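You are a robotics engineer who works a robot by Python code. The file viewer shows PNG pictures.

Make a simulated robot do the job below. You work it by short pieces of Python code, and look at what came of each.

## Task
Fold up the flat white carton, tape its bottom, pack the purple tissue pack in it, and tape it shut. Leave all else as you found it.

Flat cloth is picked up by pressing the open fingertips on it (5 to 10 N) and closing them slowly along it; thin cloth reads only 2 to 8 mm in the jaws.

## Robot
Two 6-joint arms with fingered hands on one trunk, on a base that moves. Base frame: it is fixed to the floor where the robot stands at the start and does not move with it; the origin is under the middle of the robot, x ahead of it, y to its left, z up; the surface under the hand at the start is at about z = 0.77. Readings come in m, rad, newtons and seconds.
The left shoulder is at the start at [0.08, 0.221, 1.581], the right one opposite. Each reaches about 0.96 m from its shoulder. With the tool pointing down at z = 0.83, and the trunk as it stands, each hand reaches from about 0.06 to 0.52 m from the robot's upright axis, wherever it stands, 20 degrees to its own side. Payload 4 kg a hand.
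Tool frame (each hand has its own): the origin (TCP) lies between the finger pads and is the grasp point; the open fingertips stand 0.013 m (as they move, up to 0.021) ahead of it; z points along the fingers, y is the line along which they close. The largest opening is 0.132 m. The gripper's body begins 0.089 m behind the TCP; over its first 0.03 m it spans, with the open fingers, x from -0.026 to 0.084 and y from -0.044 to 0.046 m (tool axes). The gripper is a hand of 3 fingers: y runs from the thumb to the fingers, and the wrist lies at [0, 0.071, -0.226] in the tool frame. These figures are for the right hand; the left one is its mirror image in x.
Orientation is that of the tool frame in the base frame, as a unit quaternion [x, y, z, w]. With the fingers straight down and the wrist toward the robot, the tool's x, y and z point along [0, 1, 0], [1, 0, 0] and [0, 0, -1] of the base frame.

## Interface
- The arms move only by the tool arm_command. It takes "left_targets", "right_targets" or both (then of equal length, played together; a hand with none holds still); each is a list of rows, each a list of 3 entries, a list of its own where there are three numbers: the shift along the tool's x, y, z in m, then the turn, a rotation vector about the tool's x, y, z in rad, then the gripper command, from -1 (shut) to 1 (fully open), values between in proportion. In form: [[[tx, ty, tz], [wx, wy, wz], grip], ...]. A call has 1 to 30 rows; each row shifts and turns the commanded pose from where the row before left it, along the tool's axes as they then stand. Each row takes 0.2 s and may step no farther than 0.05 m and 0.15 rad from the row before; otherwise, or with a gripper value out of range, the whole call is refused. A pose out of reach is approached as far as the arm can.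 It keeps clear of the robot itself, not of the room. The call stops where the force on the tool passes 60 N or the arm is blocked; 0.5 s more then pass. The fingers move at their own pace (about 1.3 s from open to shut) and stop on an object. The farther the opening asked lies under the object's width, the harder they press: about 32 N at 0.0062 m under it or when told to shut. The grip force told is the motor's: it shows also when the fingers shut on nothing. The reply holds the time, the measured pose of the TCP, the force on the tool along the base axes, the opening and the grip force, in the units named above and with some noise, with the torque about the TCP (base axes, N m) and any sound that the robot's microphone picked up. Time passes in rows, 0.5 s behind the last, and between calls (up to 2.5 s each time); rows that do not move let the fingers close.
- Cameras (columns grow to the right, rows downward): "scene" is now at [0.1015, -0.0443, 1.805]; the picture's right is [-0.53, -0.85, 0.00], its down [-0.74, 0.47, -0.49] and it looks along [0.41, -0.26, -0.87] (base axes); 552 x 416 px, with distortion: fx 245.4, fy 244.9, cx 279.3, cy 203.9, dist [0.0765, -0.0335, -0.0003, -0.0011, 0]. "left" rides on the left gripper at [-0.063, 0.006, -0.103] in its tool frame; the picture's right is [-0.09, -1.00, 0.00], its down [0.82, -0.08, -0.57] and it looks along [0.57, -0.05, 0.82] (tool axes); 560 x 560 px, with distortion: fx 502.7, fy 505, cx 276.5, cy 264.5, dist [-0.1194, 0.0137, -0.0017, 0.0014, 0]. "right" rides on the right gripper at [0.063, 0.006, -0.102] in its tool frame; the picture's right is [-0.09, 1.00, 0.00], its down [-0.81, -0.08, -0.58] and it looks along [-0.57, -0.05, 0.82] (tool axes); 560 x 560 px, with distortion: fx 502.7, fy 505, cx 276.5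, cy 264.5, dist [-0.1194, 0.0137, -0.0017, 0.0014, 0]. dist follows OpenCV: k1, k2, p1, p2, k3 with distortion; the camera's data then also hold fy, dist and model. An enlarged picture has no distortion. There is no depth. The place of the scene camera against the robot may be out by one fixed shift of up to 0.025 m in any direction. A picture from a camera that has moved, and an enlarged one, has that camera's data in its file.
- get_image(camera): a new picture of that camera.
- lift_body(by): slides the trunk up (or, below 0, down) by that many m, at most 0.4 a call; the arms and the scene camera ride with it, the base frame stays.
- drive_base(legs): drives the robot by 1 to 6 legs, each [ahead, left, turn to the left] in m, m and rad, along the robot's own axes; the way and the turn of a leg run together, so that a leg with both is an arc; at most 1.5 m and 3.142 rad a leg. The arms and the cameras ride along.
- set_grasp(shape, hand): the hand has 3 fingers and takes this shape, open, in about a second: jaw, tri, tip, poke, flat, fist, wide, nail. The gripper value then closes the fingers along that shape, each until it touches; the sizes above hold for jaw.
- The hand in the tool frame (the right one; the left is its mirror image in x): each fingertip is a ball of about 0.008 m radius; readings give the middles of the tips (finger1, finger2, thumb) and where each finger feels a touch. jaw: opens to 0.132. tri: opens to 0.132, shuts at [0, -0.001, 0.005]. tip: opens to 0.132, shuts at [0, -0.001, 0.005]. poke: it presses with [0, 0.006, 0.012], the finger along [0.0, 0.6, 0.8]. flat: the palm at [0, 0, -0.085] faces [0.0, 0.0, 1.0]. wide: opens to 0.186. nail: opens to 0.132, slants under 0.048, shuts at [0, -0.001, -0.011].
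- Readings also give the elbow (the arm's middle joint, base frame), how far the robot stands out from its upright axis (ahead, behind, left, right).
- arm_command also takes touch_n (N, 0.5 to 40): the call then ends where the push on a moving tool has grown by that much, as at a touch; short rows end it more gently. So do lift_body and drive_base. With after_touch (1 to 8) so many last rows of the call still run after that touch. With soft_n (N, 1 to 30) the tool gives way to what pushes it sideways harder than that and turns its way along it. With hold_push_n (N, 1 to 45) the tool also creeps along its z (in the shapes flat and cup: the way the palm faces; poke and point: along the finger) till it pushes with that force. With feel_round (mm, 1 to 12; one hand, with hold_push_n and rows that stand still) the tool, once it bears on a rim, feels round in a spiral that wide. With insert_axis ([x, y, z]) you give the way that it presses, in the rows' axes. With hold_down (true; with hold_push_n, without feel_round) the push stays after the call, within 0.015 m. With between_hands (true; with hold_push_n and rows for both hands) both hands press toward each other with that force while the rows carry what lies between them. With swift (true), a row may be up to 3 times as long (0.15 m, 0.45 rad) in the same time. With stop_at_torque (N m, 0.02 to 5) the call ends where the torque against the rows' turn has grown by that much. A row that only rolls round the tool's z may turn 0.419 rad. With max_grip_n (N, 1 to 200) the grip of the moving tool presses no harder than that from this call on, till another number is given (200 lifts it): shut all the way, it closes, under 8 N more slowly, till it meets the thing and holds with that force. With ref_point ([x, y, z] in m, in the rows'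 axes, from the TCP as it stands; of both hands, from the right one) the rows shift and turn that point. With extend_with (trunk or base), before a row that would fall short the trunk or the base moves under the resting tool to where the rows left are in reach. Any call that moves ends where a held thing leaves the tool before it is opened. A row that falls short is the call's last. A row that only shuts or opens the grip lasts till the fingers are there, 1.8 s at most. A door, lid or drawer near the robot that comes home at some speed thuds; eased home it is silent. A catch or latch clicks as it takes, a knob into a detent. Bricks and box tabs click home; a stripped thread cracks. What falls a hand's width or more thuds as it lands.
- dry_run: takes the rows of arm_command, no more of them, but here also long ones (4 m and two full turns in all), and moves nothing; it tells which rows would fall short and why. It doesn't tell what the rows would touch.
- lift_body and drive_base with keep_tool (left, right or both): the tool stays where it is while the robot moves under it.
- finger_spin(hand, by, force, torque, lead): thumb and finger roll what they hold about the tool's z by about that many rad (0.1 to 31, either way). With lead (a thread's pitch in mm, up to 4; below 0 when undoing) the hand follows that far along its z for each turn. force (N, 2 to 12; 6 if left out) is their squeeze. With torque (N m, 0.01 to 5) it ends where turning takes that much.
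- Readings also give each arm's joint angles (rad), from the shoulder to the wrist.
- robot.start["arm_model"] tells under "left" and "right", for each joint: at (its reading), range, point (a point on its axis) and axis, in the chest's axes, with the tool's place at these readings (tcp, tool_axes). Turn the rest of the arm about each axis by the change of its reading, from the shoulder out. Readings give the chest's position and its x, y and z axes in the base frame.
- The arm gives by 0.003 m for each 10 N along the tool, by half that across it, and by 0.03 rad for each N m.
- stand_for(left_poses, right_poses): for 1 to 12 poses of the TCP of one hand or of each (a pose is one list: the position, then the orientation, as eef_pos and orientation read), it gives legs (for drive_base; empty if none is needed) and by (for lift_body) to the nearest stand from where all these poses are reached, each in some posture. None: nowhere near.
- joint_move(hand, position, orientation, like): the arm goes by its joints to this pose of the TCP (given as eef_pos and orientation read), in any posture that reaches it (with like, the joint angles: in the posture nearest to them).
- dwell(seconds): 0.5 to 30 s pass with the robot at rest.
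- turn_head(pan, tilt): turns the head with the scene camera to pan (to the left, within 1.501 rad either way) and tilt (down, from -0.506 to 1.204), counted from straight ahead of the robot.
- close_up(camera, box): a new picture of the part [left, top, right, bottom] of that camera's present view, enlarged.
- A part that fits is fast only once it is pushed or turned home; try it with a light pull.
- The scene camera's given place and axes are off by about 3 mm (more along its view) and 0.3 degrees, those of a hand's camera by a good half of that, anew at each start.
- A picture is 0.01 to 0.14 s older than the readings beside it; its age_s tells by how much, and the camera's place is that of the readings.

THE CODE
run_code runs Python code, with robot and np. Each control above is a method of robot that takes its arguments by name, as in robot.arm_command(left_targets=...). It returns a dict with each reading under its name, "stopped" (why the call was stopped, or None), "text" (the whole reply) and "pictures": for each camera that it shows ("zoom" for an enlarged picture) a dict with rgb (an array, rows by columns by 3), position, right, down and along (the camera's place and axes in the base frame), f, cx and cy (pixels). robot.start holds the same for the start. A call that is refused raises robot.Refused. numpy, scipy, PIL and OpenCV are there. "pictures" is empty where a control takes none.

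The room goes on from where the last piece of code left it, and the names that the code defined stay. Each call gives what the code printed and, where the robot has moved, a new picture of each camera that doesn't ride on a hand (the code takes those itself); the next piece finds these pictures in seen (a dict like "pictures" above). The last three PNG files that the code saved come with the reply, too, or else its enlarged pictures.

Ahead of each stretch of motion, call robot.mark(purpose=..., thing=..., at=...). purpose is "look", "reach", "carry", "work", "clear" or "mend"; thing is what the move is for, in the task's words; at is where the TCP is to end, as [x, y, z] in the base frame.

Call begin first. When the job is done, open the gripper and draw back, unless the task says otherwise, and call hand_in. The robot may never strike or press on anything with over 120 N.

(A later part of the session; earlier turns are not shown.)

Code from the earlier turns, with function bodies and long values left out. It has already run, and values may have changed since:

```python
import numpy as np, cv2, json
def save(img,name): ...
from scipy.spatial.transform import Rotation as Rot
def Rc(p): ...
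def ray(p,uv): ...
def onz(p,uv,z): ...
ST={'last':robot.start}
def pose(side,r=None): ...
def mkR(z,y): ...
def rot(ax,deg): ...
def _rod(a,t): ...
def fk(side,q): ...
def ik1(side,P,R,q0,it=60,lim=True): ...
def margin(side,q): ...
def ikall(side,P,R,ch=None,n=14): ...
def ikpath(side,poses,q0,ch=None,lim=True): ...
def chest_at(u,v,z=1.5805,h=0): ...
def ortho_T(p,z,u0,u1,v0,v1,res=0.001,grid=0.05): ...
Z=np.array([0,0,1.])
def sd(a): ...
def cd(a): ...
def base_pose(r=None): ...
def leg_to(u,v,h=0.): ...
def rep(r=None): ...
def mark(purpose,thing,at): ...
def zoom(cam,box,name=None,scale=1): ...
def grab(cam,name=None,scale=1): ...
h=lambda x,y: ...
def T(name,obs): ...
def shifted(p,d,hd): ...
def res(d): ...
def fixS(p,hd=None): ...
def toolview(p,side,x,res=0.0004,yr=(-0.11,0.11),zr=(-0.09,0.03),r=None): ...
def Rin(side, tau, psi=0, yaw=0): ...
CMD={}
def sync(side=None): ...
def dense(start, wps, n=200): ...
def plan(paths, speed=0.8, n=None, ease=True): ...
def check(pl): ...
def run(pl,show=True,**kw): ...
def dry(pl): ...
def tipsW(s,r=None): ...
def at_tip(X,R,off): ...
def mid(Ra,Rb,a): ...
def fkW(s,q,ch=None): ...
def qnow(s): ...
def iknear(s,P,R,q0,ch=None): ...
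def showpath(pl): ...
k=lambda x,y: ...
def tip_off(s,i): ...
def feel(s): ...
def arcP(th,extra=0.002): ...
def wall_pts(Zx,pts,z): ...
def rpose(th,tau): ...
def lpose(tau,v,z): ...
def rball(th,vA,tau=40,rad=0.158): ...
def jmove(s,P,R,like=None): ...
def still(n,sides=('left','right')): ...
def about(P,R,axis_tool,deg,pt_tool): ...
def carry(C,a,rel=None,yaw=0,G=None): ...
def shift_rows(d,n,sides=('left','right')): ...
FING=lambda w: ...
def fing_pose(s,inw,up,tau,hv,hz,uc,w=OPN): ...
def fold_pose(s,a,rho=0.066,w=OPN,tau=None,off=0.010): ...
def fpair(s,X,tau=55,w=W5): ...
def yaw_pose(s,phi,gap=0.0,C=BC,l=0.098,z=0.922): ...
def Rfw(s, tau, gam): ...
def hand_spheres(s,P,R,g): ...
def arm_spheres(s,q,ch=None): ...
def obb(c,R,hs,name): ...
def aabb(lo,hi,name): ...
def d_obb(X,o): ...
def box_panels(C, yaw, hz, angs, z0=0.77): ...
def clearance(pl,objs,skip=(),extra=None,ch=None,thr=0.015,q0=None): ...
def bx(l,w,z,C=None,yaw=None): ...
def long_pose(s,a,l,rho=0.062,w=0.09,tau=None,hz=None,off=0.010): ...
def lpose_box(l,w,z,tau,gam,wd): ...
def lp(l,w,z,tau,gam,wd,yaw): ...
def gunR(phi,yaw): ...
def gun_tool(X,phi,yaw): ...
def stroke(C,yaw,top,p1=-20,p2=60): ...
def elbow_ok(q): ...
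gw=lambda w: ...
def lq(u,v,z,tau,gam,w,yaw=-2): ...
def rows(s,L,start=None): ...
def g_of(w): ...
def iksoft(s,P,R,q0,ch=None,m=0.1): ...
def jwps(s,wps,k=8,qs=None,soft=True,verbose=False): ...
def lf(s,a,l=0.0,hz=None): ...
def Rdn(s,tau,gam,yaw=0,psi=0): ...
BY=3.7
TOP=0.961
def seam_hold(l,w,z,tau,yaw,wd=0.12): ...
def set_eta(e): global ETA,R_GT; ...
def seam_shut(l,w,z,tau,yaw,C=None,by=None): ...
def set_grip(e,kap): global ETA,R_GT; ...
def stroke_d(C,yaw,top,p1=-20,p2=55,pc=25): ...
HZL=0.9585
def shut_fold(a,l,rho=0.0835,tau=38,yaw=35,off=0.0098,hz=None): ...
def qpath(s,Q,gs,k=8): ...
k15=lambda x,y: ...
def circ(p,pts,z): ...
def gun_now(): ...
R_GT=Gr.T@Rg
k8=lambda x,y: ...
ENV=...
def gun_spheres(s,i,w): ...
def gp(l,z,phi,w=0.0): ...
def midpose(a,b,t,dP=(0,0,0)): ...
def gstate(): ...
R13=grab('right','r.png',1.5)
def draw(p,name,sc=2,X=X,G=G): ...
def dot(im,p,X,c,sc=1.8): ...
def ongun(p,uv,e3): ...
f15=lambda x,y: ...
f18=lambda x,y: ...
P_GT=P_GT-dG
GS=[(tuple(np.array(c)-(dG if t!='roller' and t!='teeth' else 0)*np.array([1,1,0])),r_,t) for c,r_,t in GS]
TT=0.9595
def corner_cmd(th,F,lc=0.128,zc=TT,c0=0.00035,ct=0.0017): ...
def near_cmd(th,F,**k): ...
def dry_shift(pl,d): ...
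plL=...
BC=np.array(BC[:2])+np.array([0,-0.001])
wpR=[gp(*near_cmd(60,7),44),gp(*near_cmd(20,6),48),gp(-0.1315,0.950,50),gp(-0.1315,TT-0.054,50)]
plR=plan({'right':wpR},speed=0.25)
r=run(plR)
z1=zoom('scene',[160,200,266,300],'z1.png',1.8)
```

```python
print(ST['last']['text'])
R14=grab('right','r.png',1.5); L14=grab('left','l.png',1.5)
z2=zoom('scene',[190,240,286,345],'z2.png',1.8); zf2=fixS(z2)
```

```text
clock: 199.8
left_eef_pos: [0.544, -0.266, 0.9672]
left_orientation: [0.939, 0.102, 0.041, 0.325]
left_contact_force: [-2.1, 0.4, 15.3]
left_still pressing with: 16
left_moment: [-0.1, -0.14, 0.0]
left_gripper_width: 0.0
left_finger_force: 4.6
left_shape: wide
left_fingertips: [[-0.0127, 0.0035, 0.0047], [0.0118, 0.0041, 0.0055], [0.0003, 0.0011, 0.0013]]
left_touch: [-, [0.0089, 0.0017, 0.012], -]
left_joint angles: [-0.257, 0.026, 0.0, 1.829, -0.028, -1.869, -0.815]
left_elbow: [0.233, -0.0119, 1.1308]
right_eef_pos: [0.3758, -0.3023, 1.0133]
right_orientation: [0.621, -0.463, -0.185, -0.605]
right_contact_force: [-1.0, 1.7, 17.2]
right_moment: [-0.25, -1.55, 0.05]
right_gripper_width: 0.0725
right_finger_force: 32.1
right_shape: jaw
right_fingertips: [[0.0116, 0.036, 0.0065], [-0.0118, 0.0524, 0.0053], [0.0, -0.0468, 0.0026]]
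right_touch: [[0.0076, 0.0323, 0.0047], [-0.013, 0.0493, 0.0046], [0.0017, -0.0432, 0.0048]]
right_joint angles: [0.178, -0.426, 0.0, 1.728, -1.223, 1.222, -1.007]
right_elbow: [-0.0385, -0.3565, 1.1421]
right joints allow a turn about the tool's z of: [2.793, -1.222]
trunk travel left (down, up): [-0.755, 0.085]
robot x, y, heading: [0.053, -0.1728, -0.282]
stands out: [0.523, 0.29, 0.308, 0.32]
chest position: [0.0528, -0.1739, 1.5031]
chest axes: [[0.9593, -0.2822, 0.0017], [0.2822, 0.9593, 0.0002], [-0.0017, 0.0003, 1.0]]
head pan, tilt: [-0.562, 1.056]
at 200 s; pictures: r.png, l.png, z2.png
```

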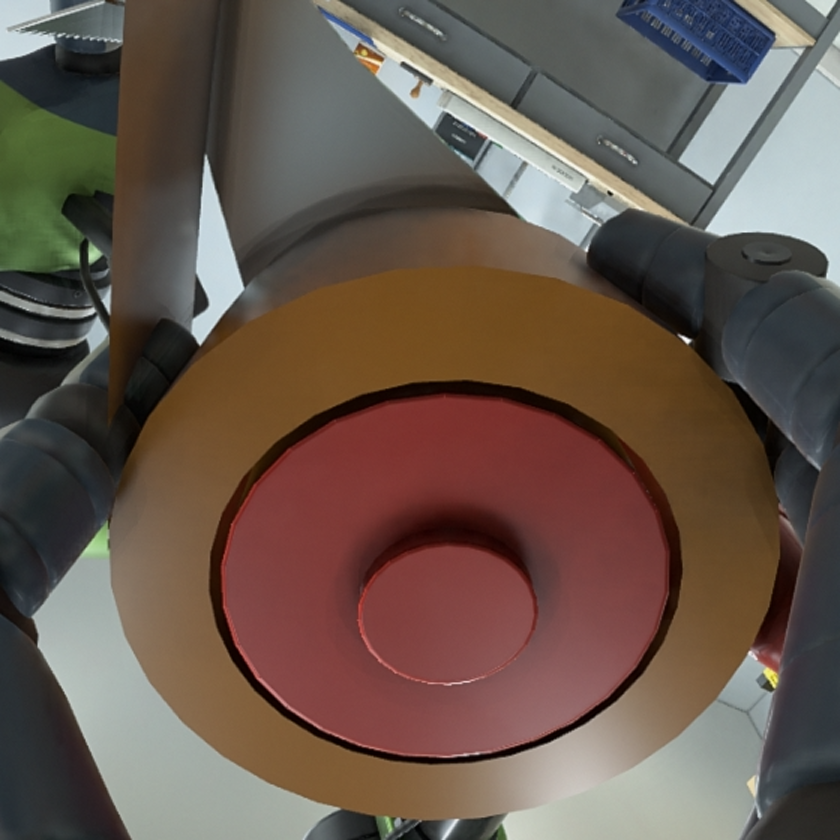

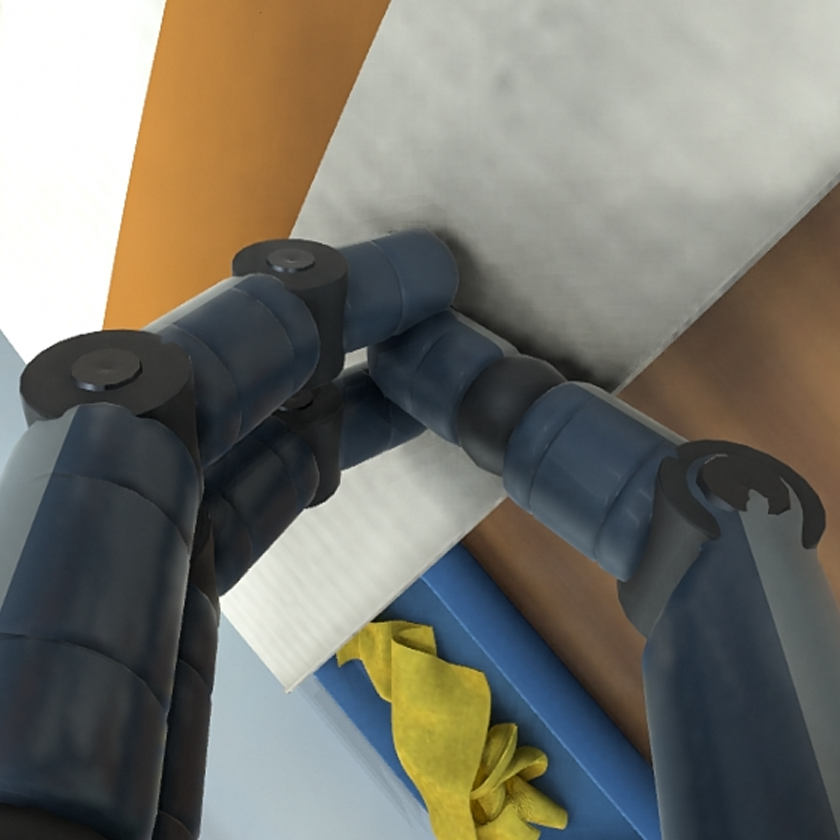

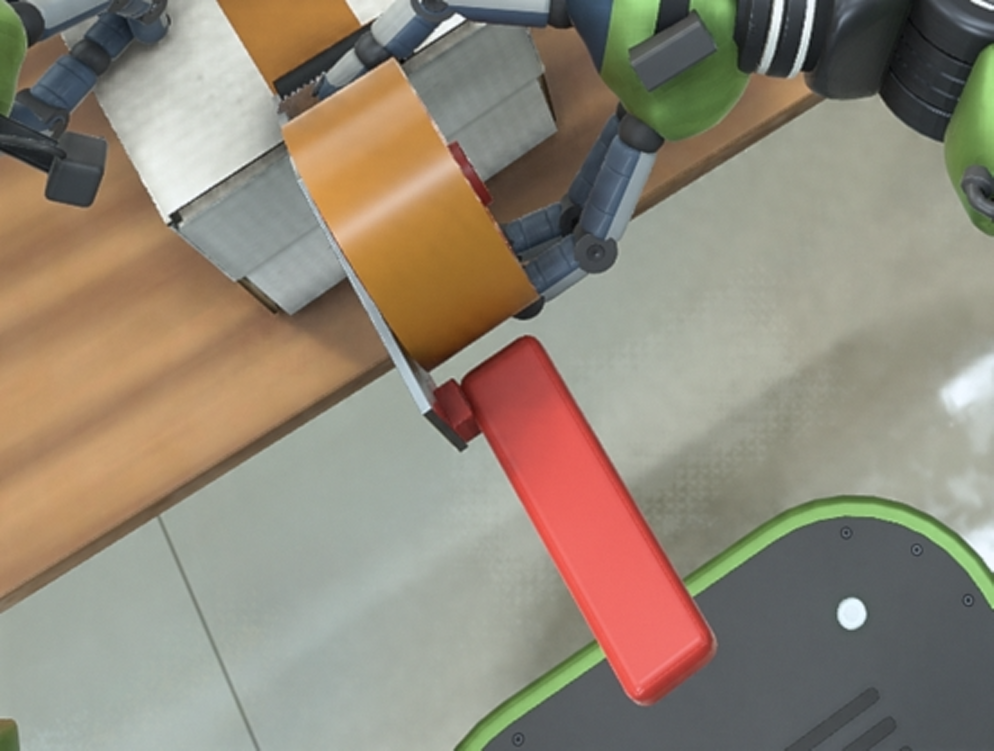

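```python
P_,R_=CMD['right']
pl=plan({'right':[(P_+np.array([0,0,0.010]),R_,-1)]},n=3)
mark('mend','tape gun: ease the load after it slid in the grip',pl['right'][-1][0])
r=run(pl); gstate()
print([l for l in r['text'].split('\n') if 'right_fingertips' in l])
R14=grab('right','r.png',1.5)
z2=zoom('scene',[190,240,286,345],'z2.png',1.8); zf2=fixS(z2)
```

```text
t=200.7 stopped: None | base [ 0.099 -0.151  0.002] chest z 1.503
  left [ 0.5969 -0.1026  0.9672] z [ 0.31 -0.54 -0.78] y [ 0.37 -0.69  0.62] F [-3.5 -0.6 16.7] M [-0.07 -0.2   0.  ] w 0.0 g 4.8 q [-0.26  0.02  1.83 -0.03 -1.87 -0.82]
  right [ 0.4477 -0.1813  1.0177] z [ 0.06  0.98 -0.21] y [-0.83 -0.07 -0.56] F [0.8 0.1 2.2] M [ 0.03 -0.69 -0.01] w 0.0726 g 32.1 q [ 0.18 -0.43  1.76 -1.25  1.2  -0.97]
   ['left_touch: [-, [0.0085, 0.0026, 0.0112], -]', 'right_touch: [[0.0074, 0.0329, 0.0054], [-0.0134, 0.0489, 0.0047], [-0.0003, -0.042, 0.0045]]']
   err right [-0.4  0.6  0.5] mm [ 0.6 -1.5  0.1]
roller l,w,z [-0.1292  0.0015  0.9177] F(l,w,z) [0.8 0.1 6.2] left F [-3.5 -0.4 16.7] []
['right_fingertips: [[0.0116, 0.036, 0.0065], [-0.0118, 0.0524, 0.0053], [0.0002, -0.0451, 0.0037]]']
at 201 s; pictures: scene, r.png, z2.png
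```

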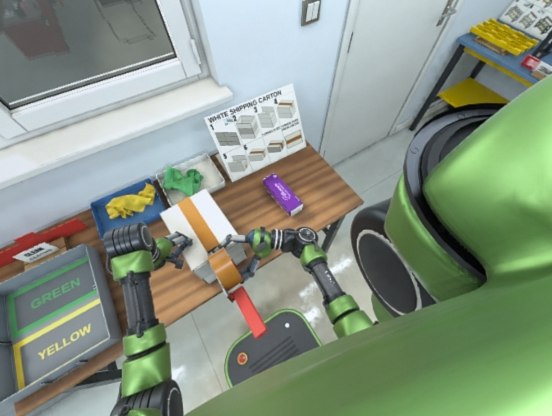

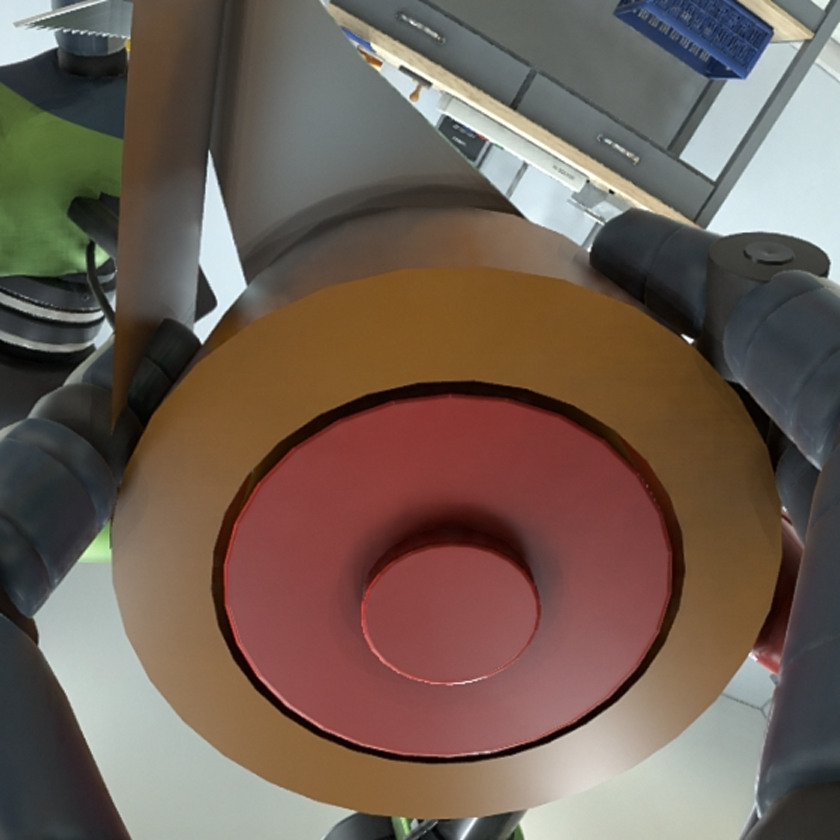

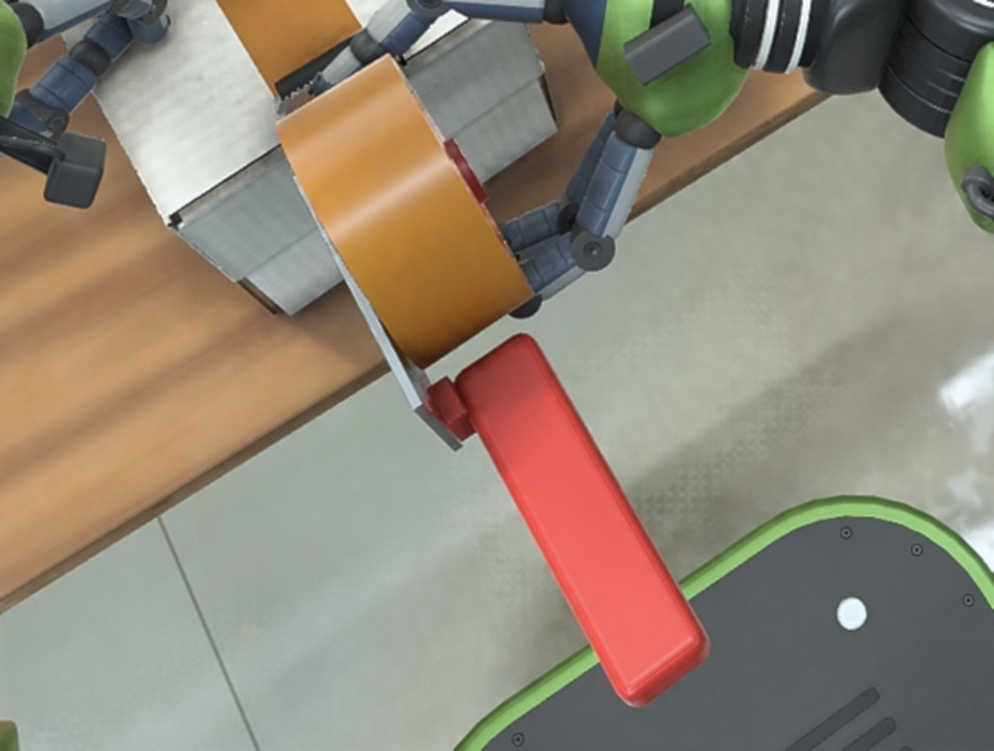

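```python
from scipy.optimize import least_squares
def rim_pts(p,c0,rmin,rmax,angs):
    im=cv2.GaussianBlur(p['rgb'].astype(np.float32),(0,0),1.0); out=[]
    for a in angs:
        d=np.array([cd(a),sd(a)]); ts=np.arange(rmin,rmax,0.5); pts=c0+ts[:,None]*d
        ok=(pts>1).all(1)&(pts<558).all(1); pts=pts[ok]
        if len(pts)<10: continue
        v=np.stack([cv2.remap(im[...,k],pts[:,0:1].astype(np.float32),pts[:,1:2].astype(np.float32),cv2.INTER_LINEAR)[:,0] for k in range(3)],1)
        g=np.linalg.norm(v[4:]-v[:-4],axis=1); out.append(pts[g.argmax()+2])
    return np.array(out)
old=np.array([f15(*q) for q in [(58,350),(75,230),(140,115),(220,45),(620,30),(710,110),(775,200),(798,320),(760,500),(690,585),(600,648),(500,680),(420,689),(330,678),(200,620),(110,520)]])
new=np.array([f15(*q) for q in [(113,570),(125,470),(165,400),(240,330),(320,288),(440,266),(560,280),(660,330),(730,390),(772,470),(783,540),(770,620),(730,690),(660,755),(560,800),(440,819),(330,803),(230,755),(150,675),(120,615)]])
def refine(p,pts,c):
    out=[]
    for q in pts:
        d=q-c; r0=np.linalg.norm(d); a=np.degrees(np.arctan2(d[1],d[0])); o=rim_pts(p,c,r0-8,r0+8,[a]); 
        out.append(o[0] if len(o) else q)
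    return np.array(out)
old2=refine(r_img:=R13,old,old.mean(0)); new2=refine(R14,new,new.mean(0))
def fit_circle(p,pts,c0,n0,rad):
    V_=ray(p,pts); o=np.array(p['position'])
    def res(x):
        n=Rot.from_rotvec(x[3:6]).apply(n0); c=x[:3]; t=((c-o)@n)/(V_@n); return np.r_[np.linalg.norm(o+V_*t[:,None]-c,axis=1)-rad,1e-3*x[3:6]@n0]
    s=least_squares(res,np.r_[c0,0,0,0],loss='soft_l1',f_scale=0.0004); return s.x[:3],Rot.from_rotvec(s.x[3:6]).apply(n0),np.abs(s.fun).mean()
P_,R_=pose('right')
for rad in (0.054,0.055,0.057):
    camP=np.array(R13['position']); 
    # tool pose at R13
    Rc13=Rc(R13); Rc14=Rc(R14); R13t=Rc13@Rc14.T@R_; P13=camP+Rc13@Rc14.T@(P_-np.array(R14['position']))
    c,n,e=fit_circle(R13,old2,P13-R13t[:,2]*0.015,R13t@R_GT.T[:,2],rad); print(rad,'old c(tool)',(R13t.T@(c-P13)).round(4),'n',(R13t.T@n).round(3),round(e,5))
    c,n,e=fit_circle(R14,new2,P_-R_[:,2]*0.015-R_[:,0]*0.03,R_@R_GT.T[:,2],rad); print(rad,'new c(tool)',(R_.T@(c-P_)).round(4),'n',(R_.T@n).round(3),round(e,5),'world',c.round(4),n.round(3))
print(R_GT.T[:,2])
```

```text
0.054 old c(tool) [ 0.0012  0.0022 -0.017 ] n [ 0.22   0.03  -0.975] 0.00023
0.054 new c(tool) [-0.0317  0.0024 -0.0259] n [ 0.195  0.04  -0.98 ] 0.0002 world [ 0.4265 -0.2004  1.0472] [ 0.022 -0.999  0.026]
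0.055 old c(tool) [ 0.0001  0.0022 -0.0153] n [ 0.22   0.03  -0.975] 0.00023
0.055 new c(tool) [-0.0335  0.0023 -0.0245] n [ 0.195  0.04  -0.98 ] 0.00021 world [ 0.4256 -0.1986  1.0484] [ 0.022 -0.999  0.026]
0.057 old c(tool) [-0.0023  0.002  -0.0121] n [ 0.22   0.03  -0.975] 0.00024
0.057 new c(tool) [-0.037   0.0022 -0.0215] n [ 0.195  0.04  -0.98 ] 0.00021 world [ 0.4239 -0.195   1.0507] [ 0.022 -0.999  0.025]
[ 0.2577  0.0037 -0.9662]
at 201 s; pictures: none, as the robot has not moved
```

```python
cF,nF,_=fit_circle(R14,new2,P_-R_[:,2]*0.015-R_[:,0]*0.03,R_@R_GT.T[:,2],0.055)
print('roller far silhouette',onz(zf2,[f18(277,80),f18(360,30)],0.9715+0.005).round(4), 'box edge',onz(zf2,[f18(180,222),f18(280,146),f18(515,15)],TT).round(4))
for z_ in (1.03,1.05,1.07,1.09): print(z_,onz(zf2,[f18(457,378),f18(528,335),f18(708,650),f18(640,705)],z_).round(3).tolist())
def draw_gun(im,p,Xr,G,sc=1.8):
    for a in range(0,360,20):
        for w in (-0.024,0.024):
            dot(im,p,Xr+G@np.array([0.012*cd(a),0.012*sd(a),w]),(0,255,0),sc)
            dot(im,p,Xr+G@np.array([-0.1123+0.055*cd(a),0.0382+0.055*sd(a),w]),(0,0,255),sc)
    for e1 in np.linspace(-0.172,-0.295,8):
        e2=0.002+(e1+0.172)*0.16
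        for a,b in ((1,1),(1,-1),(-1,1),(-1,-1)): dot(im,p,Xr+G@np.array([e1,e2+a*0.017,b*0.014]),(255,255,0) if a>0 else (0,255,255),sc)
for yw in (4,):
    G=gunR(68.6,yw); Xr=cF-G@np.array([-0.1123,0.0382,0.024]); print(Xr)
    im=cv2.resize(z2['rgb'],None,fx=1.8,fy=1.8,interpolation=cv2.INTER_CUBIC).copy(); draw_gun(im,zf2,Xr,G); save(im,'z2.png')
```

```text
roller far silhouette [[ 0.5337 -0.1531  0.9765]
 [ 0.5352 -0.1935  0.9765]] box edge [[ 0.5056 -0.0909  0.9595]
 [ 0.5132 -0.1406  0.9595]
 [ 0.5118 -0.2555  0.9595]]
1.03 [[0.368, -0.166, 1.03], [0.368, -0.195, 1.03], [0.241, -0.198, 1.03], [0.239, -0.17, 1.03]]
1.05 [[0.363, -0.167, 1.05], [0.363, -0.196, 1.05], [0.24, -0.198, 1.05], [0.238, -0.171, 1.05]]
1.07 [[0.358, -0.168, 1.07], [0.358, -0.196, 1.07], [0.239, -0.199, 1.07], [0.237, -0.172, 1.07]]
1.09 [[0.354, -0.169, 1.09], [0.353, -0.196, 1.09], [0.237, -0.199, 1.09], [0.235, -0.173, 1.09]]
[ 0.5143 -0.1683  0.9718]
at 201 s; pictures: z2.png
```

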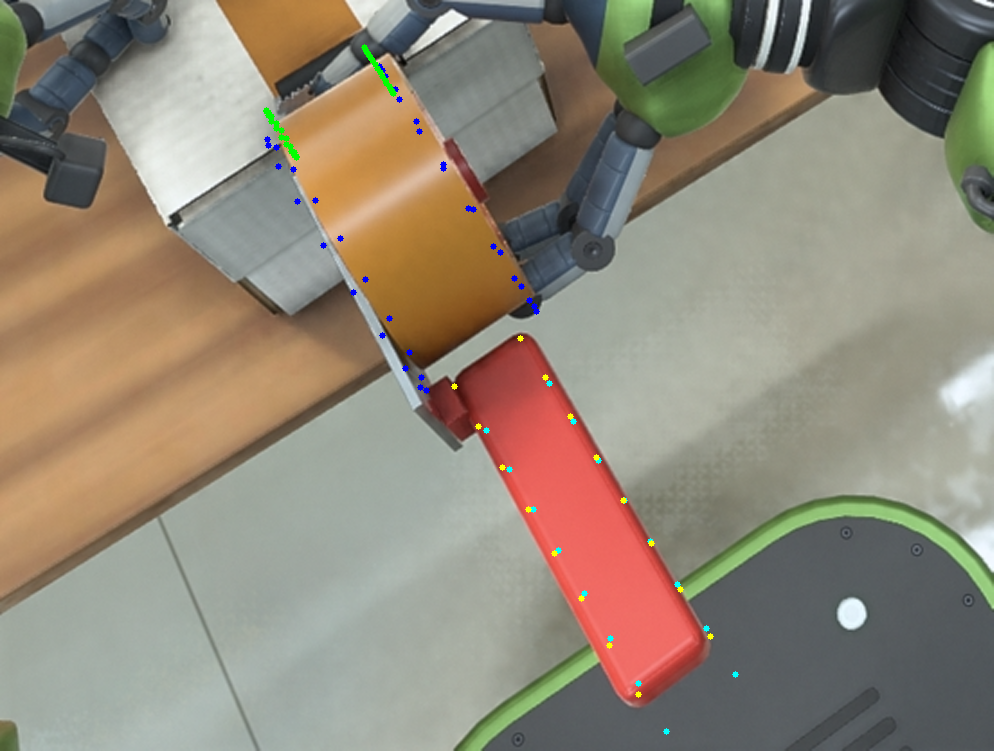

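```python
PHn=68.6
Gn=gunR(PHn,4); Xn=np.array([0.520,-0.1695,0.9718])
hc=lambda e1:Xn+Gn@np.array([e1,0.002+(e1+0.172)*0.16,0])
print(hc(-0.18),hc(-0.225),hc(-0.28))
def gun_fixed(s,i,w):
    return [(Xn+Gn@np.array(c),r_,t) for c,r_,t in GS] if s=='right' else []
RH=Rin('left',90,-12.3,4); PHd=hc(-0.228)
gW=lambda w:2*w/0.132-1
pre=PHd-RH[:,2]*0.075
wpL=[(CMD['left'][0]+np.array([-0.005,0.012,0.025]),CMD['left'][1],-1),
     (np.array([0.50,-0.05,1.04]),Rin('left',60,-5,15),-0.6),
     (np.array([0.36,-0.075,1.052]),Rin('left',85,-11,6),0.1),
     (pre,RH,0.2)]
plL=plan({'left':wpL},speed=0.8); check(plL); clearance(plL,ENV+box_panels(BC,BY,HZL,[90,90,90,90]),extra=gun_fixed); 
full={'left':plL['left']+[(PHd-RH[:,2]*d,RH,0.2) for d in (0.04,0.0,-0.01)]}; check(full); dry(full)
# right hand's new grip
Pn,Rn=Xn+Gn@P_GT,Gn@R_GT
print(Pn,pose('right')[0])
plR=plan({'right':[(Pn,Rn,1)]},speed=0.5); check(plR); dry(plR)
```

```text
[ 0.3531 -0.1812  1.0381] [ 0.3087 -0.1843  1.0479] [ 0.2544 -0.1881  1.0597]
 check left n 12 maxerr 0.0000 minmargin 0.06 maxdq 0.11 end q [ 0.36 -0.68  2.16  0.81 -1.87 -1.67]
   clr ('left', 'ftip', 'Lflap') (0.0107, 0)
   clr ('left', 'thumb', 'Lflap') (0.0119, 0)
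   clr ('left', 'ttip', 'Lflap') (0.0115, 0)
   clr ('left', 'ftip', 'Nflap') (0.0137, 0)
   clr ('left', 'ttip', 'Nflap') (0.0145, 0)
   clr ('right', 'roller', 'body') (0.0053, 0)
   clr ('right', 'roller', 'Lflap') (-0.0003, 11)
   clr ('right', 'roller', 'Rflap') (-0.0003, 11)
   clr ('right', 'roller', 'Nflap') (0.0027, 11)
   clr arms (0.0463, 10, 'ftip', 'plate')
 check left n 15 maxerr 0.0001 minmargin 0.06 maxdq 0.31 end q [-0.29 -0.67  2.15  0.89 -1.37 -1.25]
left hand would fall short: row 8, 9, 10, 11, 12 (row 8: the arm would meet the robot's body; short by 0.015 m and 0.052 rad; another posture of the arm reaches the last pose; with extend_with the robot looks for a place from which the rows are in reach)
left fingertips at the last pose, as now bent (base frame): [[0.229, -0.276, 1.048], [0.252, -0.281, 1.043], [0.24, -0.275, 1.043]]
[ 0.4295 -0.1807  1.0485] [ 0.4477 -0.1813  1.0177]
 check right n 7 maxerr 0.0001 minmargin 0.67 maxdq 0.06 end q [ 0.18 -0.48  1.79 -1.09  1.32 -1.25]
every row is in reach
right fingertips at the last pose, as now bent (base frame): [[0.35, -0.289, 1.011], [0.323, -0.278, 1.012], [0.391, -0.297, 1.082]]
at 201 s; pictures: scene
```

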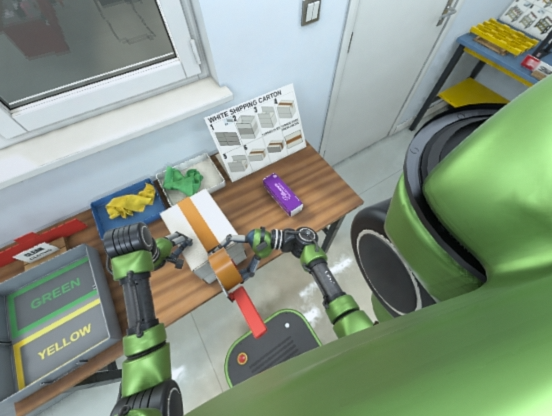

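```python
yh=Rin('left',90,-12.3,4)[:,1]
for yw in (-12,-22,-30):
    RH=rot(yh,yw)@Rin('left',90,-12.3,4); pre=PHd-RH[:,2]*0.07
    wpL=[(CMD['left'][0]+np.array([-0.005,0.012,0.025]),CMD['left'][1],-1),
     (np.array([0.51,-0.065,1.03]),Rin('left',62,-5,5+yw/2),-0.6),
     (np.array([0.39,-0.095,1.055]),rot(yh,yw)@Rin('left',86,-11,4),0.1),
     (pre,RH,0.2)]
    plL=plan({'left':wpL},speed=0.8); print('yaw',yw,RH[:,2].round(2)); check(plL); clearance(plL,[],extra=gun_fixed); 
    full={'left':plL['left']+[(PHd-RH[:,2]*d,RH,0.2) for d in (0.04,0.0,-0.01)]}; check(full); dry(full); clearance(full,[],extra=gun_fixed)
```

```text
yaw -12 [-0.13 -0.99  0.04]
 check left n 14 maxerr 0.0026 minmargin 0.00 maxdq 0.13 end q [ 0.21 -0.52  2.04  0.85 -1.95 -1.67]
   clr arms (0.0294, 12, 'ftip', 'plate')
 check left n 17 maxerr 0.0026 minmargin 0.00 maxdq 0.22 end q [-0.23 -0.55  2.07  0.93 -1.6  -1.39]
every row is in reach
left fingertips at the last pose, as now bent (base frame): [[0.227, -0.273, 1.049], [0.248, -0.282, 1.044], [0.238, -0.274, 1.043]]
   clr arms (0.0195, 15, 'finger', 'plate')
yaw -22 [-0.3  -0.95  0.08]
 check left n 15 maxerr 0.0341 minmargin 0.00 maxdq 0.13 end q [ 0.12 -0.39  1.93  0.87 -2.01 -1.71]
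   clr arms (0.022, 14, 'ftip', 'plate')
 check left n 18 maxerr 0.0341 minmargin 0.00 maxdq 0.18 end q [-0.23 -0.44  1.98  0.95 -1.75 -1.48]
left hand would fall short: row 9, 10, 11 (row 9: joint 5 at its end (1 is at the shoulder); short by 0.01 m and 0.052 rad; another posture of the arm reaches the last pose; with extend_with the robot looks for a place from which the rows are in reach)
left fingertips at the last pose, as now bent (base frame): [[0.225, -0.27, 1.049], [0.245, -0.283, 1.044], [0.237, -0.273, 1.043]]
   clr arms (0.0117, 17, 'finger', 'plate')
yaw -30 [-0.43 -0.9   0.11]
 check left n 16 maxerr 0.0564 minmargin 0.00 maxdq 0.13 end q [ 0.05 -0.29  1.83  0.88 -2.01 -1.75]
   clr arms (0.0145, 15, 'ftip', 'plate')
 check left n 19 maxerr 0.0564 minmargin 0.00 maxdq 0.15 end q [-0.25 -0.36  1.91  0.96 -1.84 -1.55]
left hand would fall short: row 9, 10, 11, 12 (row 9: joint 5 at its end (1 is at the shoulder); short by 0.01 m and 0.052 rad; another posture of the arm reaches the last pose; with extend_with the robot looks for a place from which the rows are in reach)
left fingertips at the last pose, as now bent (base frame): [[0.225, -0.267, 1.049], [0.242, -0.283, 1.045], [0.235, -0.272, 1.044]]
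   clr arms (0.0055, 18, 'finger', 'plate')
at 201 s; pictures: scene
```

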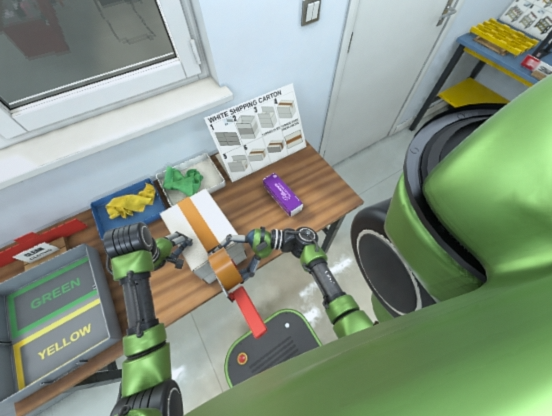

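```python
yw=-11; RH=rot(yh,yw)@Rin('left',90,-12.3,4); pre=PHd-RH[:,2]*0.06
sync('left')
wpL=[(CMD['left'][0]+np.array([-0.005,0.010,0.025]),CMD['left'][1],-1),
 (np.array([0.51,-0.075,1.03]),Rin('left',62,-5,3),-0.6),
 (np.array([0.39,-0.098,1.055]),rot(yh,yw+2)@Rin('left',86,-11,4),0.1),
 (pre,RH,0.2)]
plL=plan({'left':wpL},speed=0.8); check(plL); clearance(plL,[],extra=gun_fixed); dry(plL)
```

```text
check left n 14 maxerr 0.0000 minmargin 0.03 maxdq 0.11 end q [ 0.17 -0.54  2.06  0.86 -1.9  -1.63]
   clr arms (0.0235, 12, 'ftip', 'plate')
every row is in reach
left fingertips at the last pose, as now bent (base frame): [[0.254, -0.211, 1.05], [0.276, -0.22, 1.044], [0.266, -0.212, 1.044]]
at 201 s; pictures: scene
```

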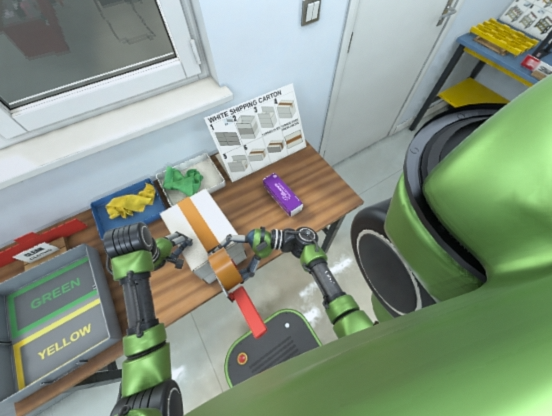

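```python
mark('mend','tape gun: left hand holds the handle so the right can grip anew',pre)
r=run(plL); 
L15=grab('left','l.png',1.5)
im=cv2.resize(L15['rgb'],None,fx=1.5,fy=1.5,interpolation=cv2.INTER_CUBIC).copy(); draw_gun(im,L15,Xn,Gn,1.5); save(im,'l.png')
```

```text
t=204.7 stopped: None | base [ 0.099 -0.151  0.002] chest z 1.502
  left [ 0.3154 -0.1286  1.0434] z [-0.12 -0.99  0.03] y [0.23 0.01 0.97] F [-0.2  0.7 -0.7] M [ 0.01 -0.01 -0.03] w 0.0802 g 0.1 q [ 0.16 -0.55  2.06  0.86 -1.89 -1.62]
  right [ 0.4481 -0.1809  1.0182] z [ 0.05  0.98 -0.21] y [-0.83 -0.07 -0.55] F [ 0.1 -0.6  2.2] M [ 0.1 -0.7  0. ] w 0.0718 g 32.0 q [ 0.17 -0.44  1.76 -1.25  1.2  -0.96]
   ['right_touch: [[0.007, 0.0326, 0.0055], [-0.0131, 0.0494, 0.0039], [-0.0003, -0.042, 0.0042]]']
   err left [ 2.6 -3.6 -2.7] mm [0.4 0.9 0.1]
at 205 s; pictures: scene, l.png
```

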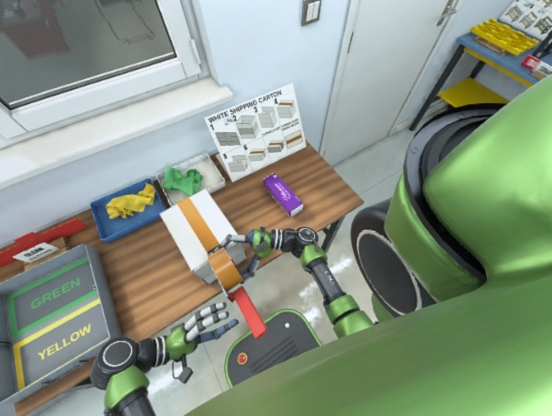

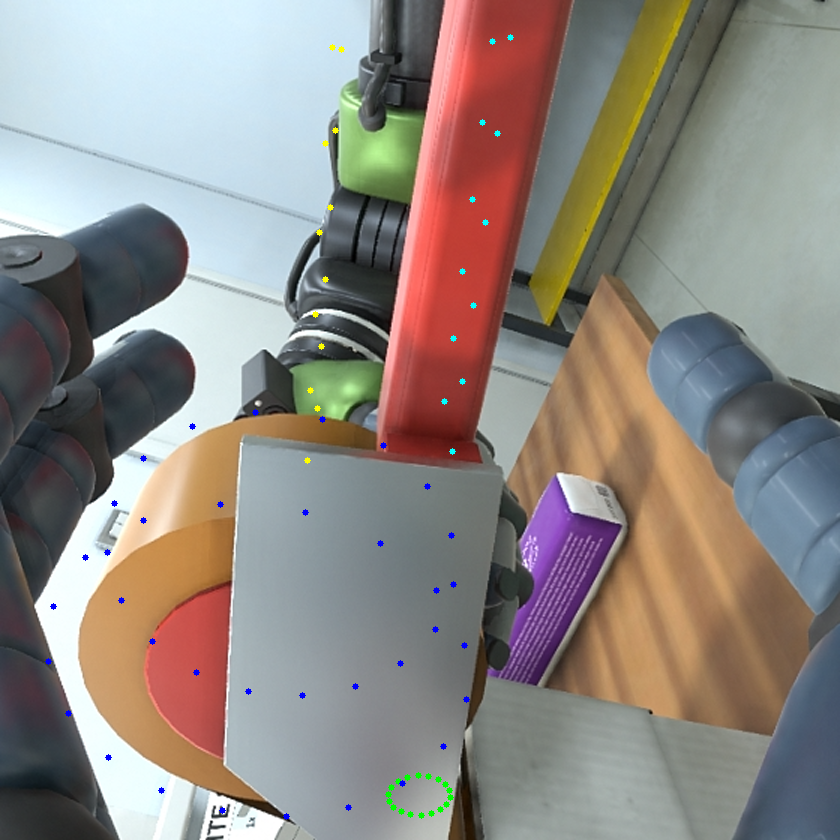

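```python
sync('left')
def onplane(p,uv,P0,n):
    v=ray(p,uv); o=np.array(p['position']); t=((P0-o)@n)/(v@n); return o+v*t[:,None]
for e3 in (-0.010,-0.014):
    P0=Xn+Gn[:,2]*e3
    top=onplane(L15,[f15(445,0),f15(377,440)],P0,Gn[:,2]); bot=onplane(L15,[f15(573,0),f15(476,440)],P0,Gn[:,2])
    print(top.round(4).tolist(),bot.round(4).tolist())
    for A in (top,bot):
        d=A[0]-A[1]; print('  elev',np.degrees(np.arctan2(d[2],-d[0])).round(1),'z at u=0.308',(A[1][2]+d[2]*(0.308-A[1][0])/d[0]).round(4))
pl_=onplane(L15,[f15(243,437),f15(502,466),f15(224,762),f15(458,835)],Xn+Gn[:,2]*-0.030,Gn[:,2]); print('plate',pl_.round(4).tolist())
rl=onplane(L15,[f15(79,640),f15(100,565),f15(160,532),f15(230,518),f15(110,725),f15(200,790)],Xn+Gn[:,2]*-0.024,Gn[:,2]); 
A=np.c_[2*rl[:,0],2*rl[:,2],np.ones(len(rl))]; s_=np.linalg.lstsq(A,rl[:,0]**2+rl[:,2]**2,rcond=None)[0]; print('roll',s_[:2].round(4),np.sqrt(s_[2]+s_[0]**2+s_[1]**2).round(4), 'model',(Xn+Gn@np.array([-0.1123,0.0382,-0.024])).round(4))
print(tipsW('left'))
```

```text
[[0.2648, -0.1773, 1.0535], [0.3585, -0.1708, 1.0377]] [[0.2566, -0.1779, 1.0301], [0.3514, -0.1713, 1.0153]]
  elev 9.6 z at u=0.308 1.0462
  elev 8.9 z at u=0.308 1.022
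[[0.2648, -0.1733, 1.0536], [0.3562, -0.1669, 1.0382]] [[0.2569, -0.1739, 1.0308], [0.3492, -0.1674, 1.0164]]
  elev 9.6 z at u=0.308 1.0463
  elev 8.9 z at u=0.308 1.0228
plate [[0.3547, -0.151, 1.0671], [0.3449, -0.1517, 1.0134], [0.453, -0.1441, 1.0511], [0.4641, -0.1433, 0.9799]]
roll [0.4252 1.0456] 0.0505 model [ 0.4279 -0.1519  1.0483]
[[ 0.3136 -0.1329  1.0917]
 [ 0.3374 -0.135   1.0876]
 [ 0.3036 -0.134   0.9973]]
at 205 s; pictures: none, as the robot has not moved
```

```python
R0=Rin('left',90,-9.3,4); RH=rot(R0[:,1],-11)@R0
PHd=np.array([0.309,-0.186,1.0343])
plL=plan({'left':[(PHd-RH[:,2]*0.03,RH,0.0),(PHd,RH,-0.25)]},n=5); check(plL); dry(plL)
mark('mend','tape gun: left hand holds the handle so the right can grip anew',PHd)
r=run(plL)
r=run({'left':[(PHd,RH,-1)]*2},max_grip_n=35)
print([l for l in r['text'].split('\n') if 'fingertips' in l])
L16=grab('left','l.png',1.5); R15=grab('right','r.png',1.5)
```

```text
check left n 5 maxerr 0.0000 minmargin 0.16 maxdq 0.10 end q [-0.18 -0.56  2.04  0.91 -1.57 -1.48]
every row is in reach
left fingertips at the last pose, as now bent (base frame): [[0.238, -0.266, 1.082], [0.26, -0.276, 1.08], [0.234, -0.267, 0.987]]
t=206.4 stopped: None | base [ 0.099 -0.151  0.002] chest z 1.502
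  left [ 0.308  -0.185   1.0348] z [-0.12 -0.99  0.03] y [0.16 0.01 0.99] F [ 0.3  1.1 -0.4] M [0.04 0.02 0.02] w 0.0481 g 0.0 q [-0.17 -0.57  2.05  0.91 -1.57 -1.49]
  right [ 0.4481 -0.1809  1.0182] z [ 0.05  0.98 -0.21] y [-0.83 -0.07 -0.55] F [-0.4 -0.   2.8] M [ 0.07 -0.72  0.01] w 0.0718 g 31.9 q [ 0.17 -0.44  1.76 -1.25  1.2  -0.96]
   ['right_touch: [[0.0085, 0.0332, 0.0058], [-0.013, 0.0484, 0.0041], [-0.0003, -0.0416, 0.0038]]']
   err left [-1.   1.   0.5] mm [-0.1 -0.2 -0.1]
t=208.3 stopped: None | base [ 0.099 -0.151  0.002] chest z 1.502
  left [ 0.3077 -0.1855  1.0348] z [-0.12 -0.99  0.04] y [0.16 0.02 0.99] F [ 0.1 -1.2  0. ] M [-0.11  0.03  0.03] w 0.0183 g 31.8 q [-0.18 -0.57  2.05  0.92 -1.57 -1.49]
  right [ 0.4481 -0.1809  1.0181] z [ 0.06  0.98 -0.21] y [-0.83 -0.07 -0.56] F [0.7 0.7 3.4] M [ 0.15 -0.76 -0.13] w 0.0718 g 32.0 q [ 0.17 -0.44  1.76 -1.25  1.19 -0.97]
   ['left_mean force: [0.07, -0.16, 0.49]', 'left_touch: [[-0.011, 0.0133, 0.0052], [0.0122, 0.012, 0.0059], [0.0002, -0.0088, 0.0023]]', 'right_mean force: [0.06, 0.09, 3.31]', 'right_touch: [[0.0078, 0.0332, 0.0049], [-0.0129, 0.0485, 0.0031], [-0.0007, -0.0416, 0.0039]]']
   err left [-1.3  0.5  0.5] mm [-0.3 -0.1  0.1]
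['left_fingertips: [[-0.0123, 0.0185, 0.0053], [0.0129, 0.0186, 0.005], [-0.0002, -0.0148, 0.0032]]', 'right_fingertips: [[0.0124, 0.0375, 0.0054], [-0.012, 0.0535, 0.0044], [0.0007, -0.0453, 0.0031]]']
at 208 s; pictures: scene, l.png, r.png
```

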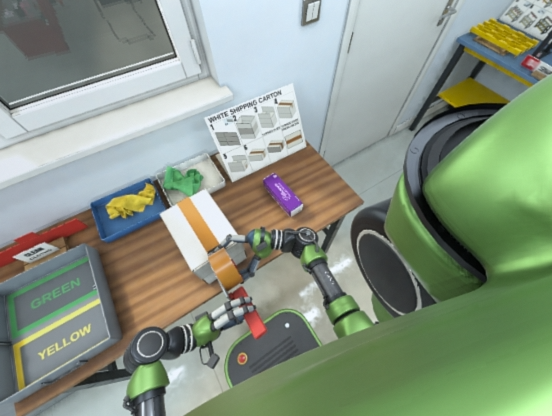

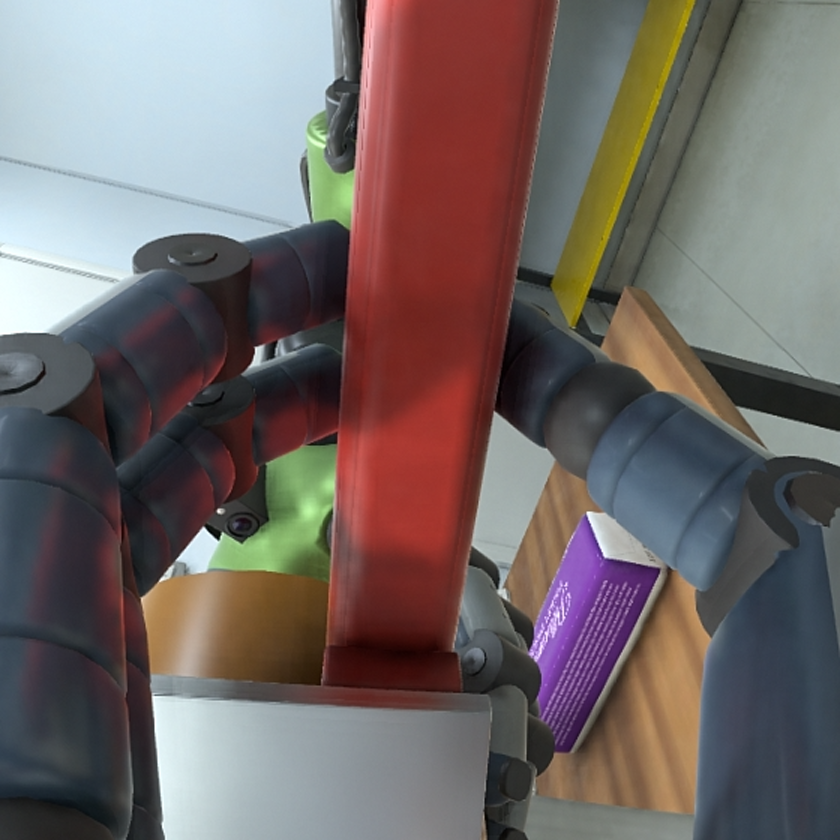

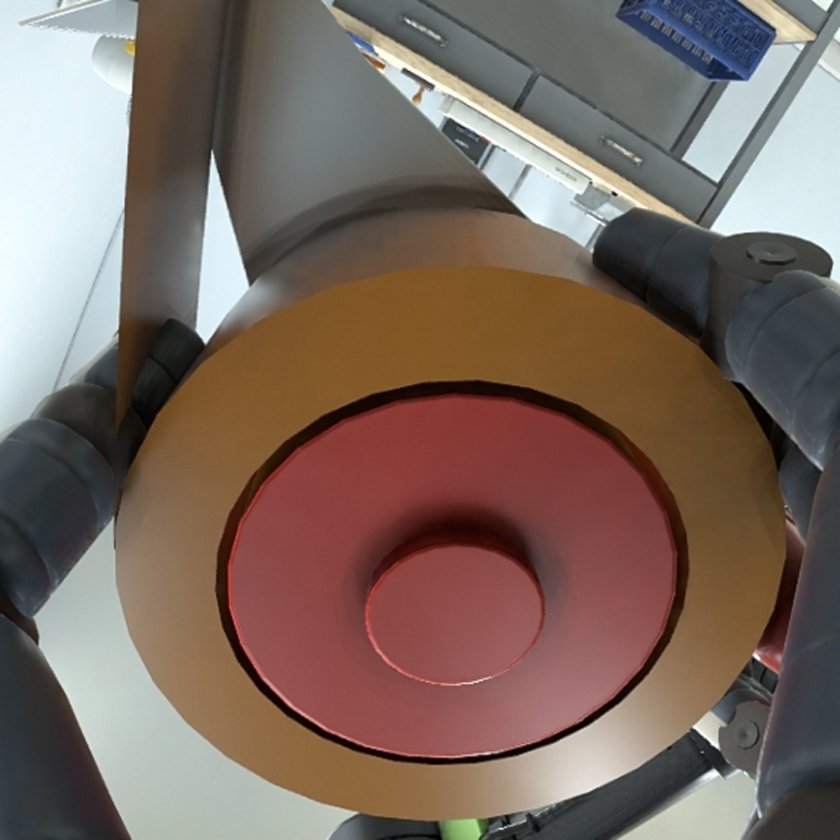

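```python
def edge_line(p,a,b,n=12,half=7):
    im=cv2.GaussianBlur(p['rgb'].astype(np.float32),(0,0),0.9); a=np.array(a,float); b=np.array(b,float); d=(b-a)/np.linalg.norm(b-a); m=np.array([-d[1],d[0]]); out=[]
    for t in np.linspace(0.05,0.95,n):
        ts=np.arange(-half,half,0.25); pts=a+(b-a)*t+ts[:,None]*m
        v=np.stack([cv2.remap(im[...,k],pts[:,0:1].astype(np.float32),pts[:,1:2].astype(np.float32),cv2.INTER_LINEAR)[:,0] for k in range(3)],1)
        g=np.linalg.norm(v[6:]-v[:-6],axis=1); out.append(pts[g.argmax()+3])
    return np.array(out)
def web_dir(p,pts,c,n):
    A=onplane(p,pts,c,n); d=np.linalg.svd(A-A.mean(0))[2][0]; return d*np.sign(d@(A[-1]-A[0]))
P_,R_=pose('right')
new3=refine(R15,new+np.array([3,0]),new.mean(0))
cF,nF,e=fit_circle(R15,new3,cF,nF,0.055); print(cF.round(4),nF.round(3),e)
dN=web_dir(R15,edge_line(R15,f15(120,330),f15(139,5)),cF,nF)
c13,n13,_=fit_circle(R13,old2,P13-R13t[:,2]*0.015,R13t@R_GT.T[:,2],0.055)
d13=web_dir(R13,edge_line(R13,f15(92,185),f15(150,5)),c13,n13)
G13=R13t@R_GT.T
a13=np.degrees(np.arctan2(d13@G13[:,1],d13@G13[:,0])); G0_=gunR(0,3.5); aN=np.degrees(np.arctan2(dN@G0_[:,1],dN@G0_[:,0]))
print('web angle in gun frame',a13,'now',aN,'phi',aN-a13)
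cT13=R13t.T@(c13-P13); print(cT13)
PHn=aN-a13; Gn=gunR(PHn,3.5); Rn=Gn@R_GT; Pn=cF-Rn@(cT13+np.array([0.004,0,0]))
print('target',Pn,'roller',Pn+Rn@np.array([0.004,0,0])-Gn@P_GT)
plR=plan({'right':[(Pn,Rn,1)]},speed=0.5); check(plR); dry(plR)
clearance(plR,ENV+box_panels(BC,BY,HZL,[90,90,90,90]))
```

```text
[ 0.4245 -0.1965  1.0474] [ 0.021 -0.999  0.025] 0.00026941045690092983
web angle in gun frame -51.1058521089584 now 18.043002408444828 phi 69.14885451740324
[ 0.0001  0.0022 -0.0153]
target [ 0.4248 -0.1806  1.0491] roller [ 0.5192 -0.1709  0.9708]
 check right n 7 maxerr 0.0001 minmargin 0.65 maxdq 0.07 end q [ 0.18 -0.5   1.8  -1.08  1.32 -1.27]
every row is in reach
right fingertips at the last pose, as now bent (base frame): [[0.345, -0.287, 1.01], [0.318, -0.276, 1.011], [0.385, -0.296, 1.082]]
   clr arms (0.0417, 6, 'ftip', 'finger')
at 208 s; pictures: scene
```

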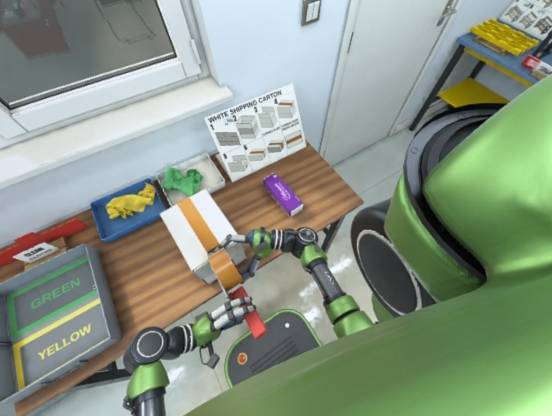

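```python
mark('mend','tape gun: right hand grips the roll anew',Pn)
P_,R_=CMD['right']
pl={'right':[(P_,R_,0.9)]*3+plan({'right':[(Pn,Rn,0.9)]},speed=0.55)['right']}
pl={'right':[(p,r_,0.9) for p,r_,g in pl['right']]}
r=run(pl)
R16=grab('right'); save(np.hstack([R16['rgb'],R13['rgb']]),'cmp.png')
```

```text
t=212.8 stopped: None | base [ 0.099 -0.151  0.002] chest z 1.502
  left [ 0.3079 -0.1845  1.0335] z [-0.12 -0.99  0.03] y [0.16 0.01 0.99] F [ 0.1 -0.1 -1.1] M [-0.02 -0.02  0.02] w 0.0191 g 32.3 q [-0.17 -0.57  2.05  0.91 -1.57 -1.49]
  right [ 0.423  -0.1807  1.0474] z [ 0.14  0.98 -0.16] y [-0.62 -0.04 -0.78] F [ 0.4 -0.5 -0.8] M [-0.04 -0.    0.02] w 0.1249 g 0.2 q [ 0.18 -0.51  1.81 -1.08  1.33 -1.28]
   ['left_touch: [[-0.0114, 0.0125, 0.0043], [0.0119, 0.0131, 0.0052], [0.0001, -0.01, 0.0024]]']
   err right [-1.8 -0.1 -1.7] mm [ 0.1  0.2 -0.1]
at 213 s; pictures: scene, cmp.png
```

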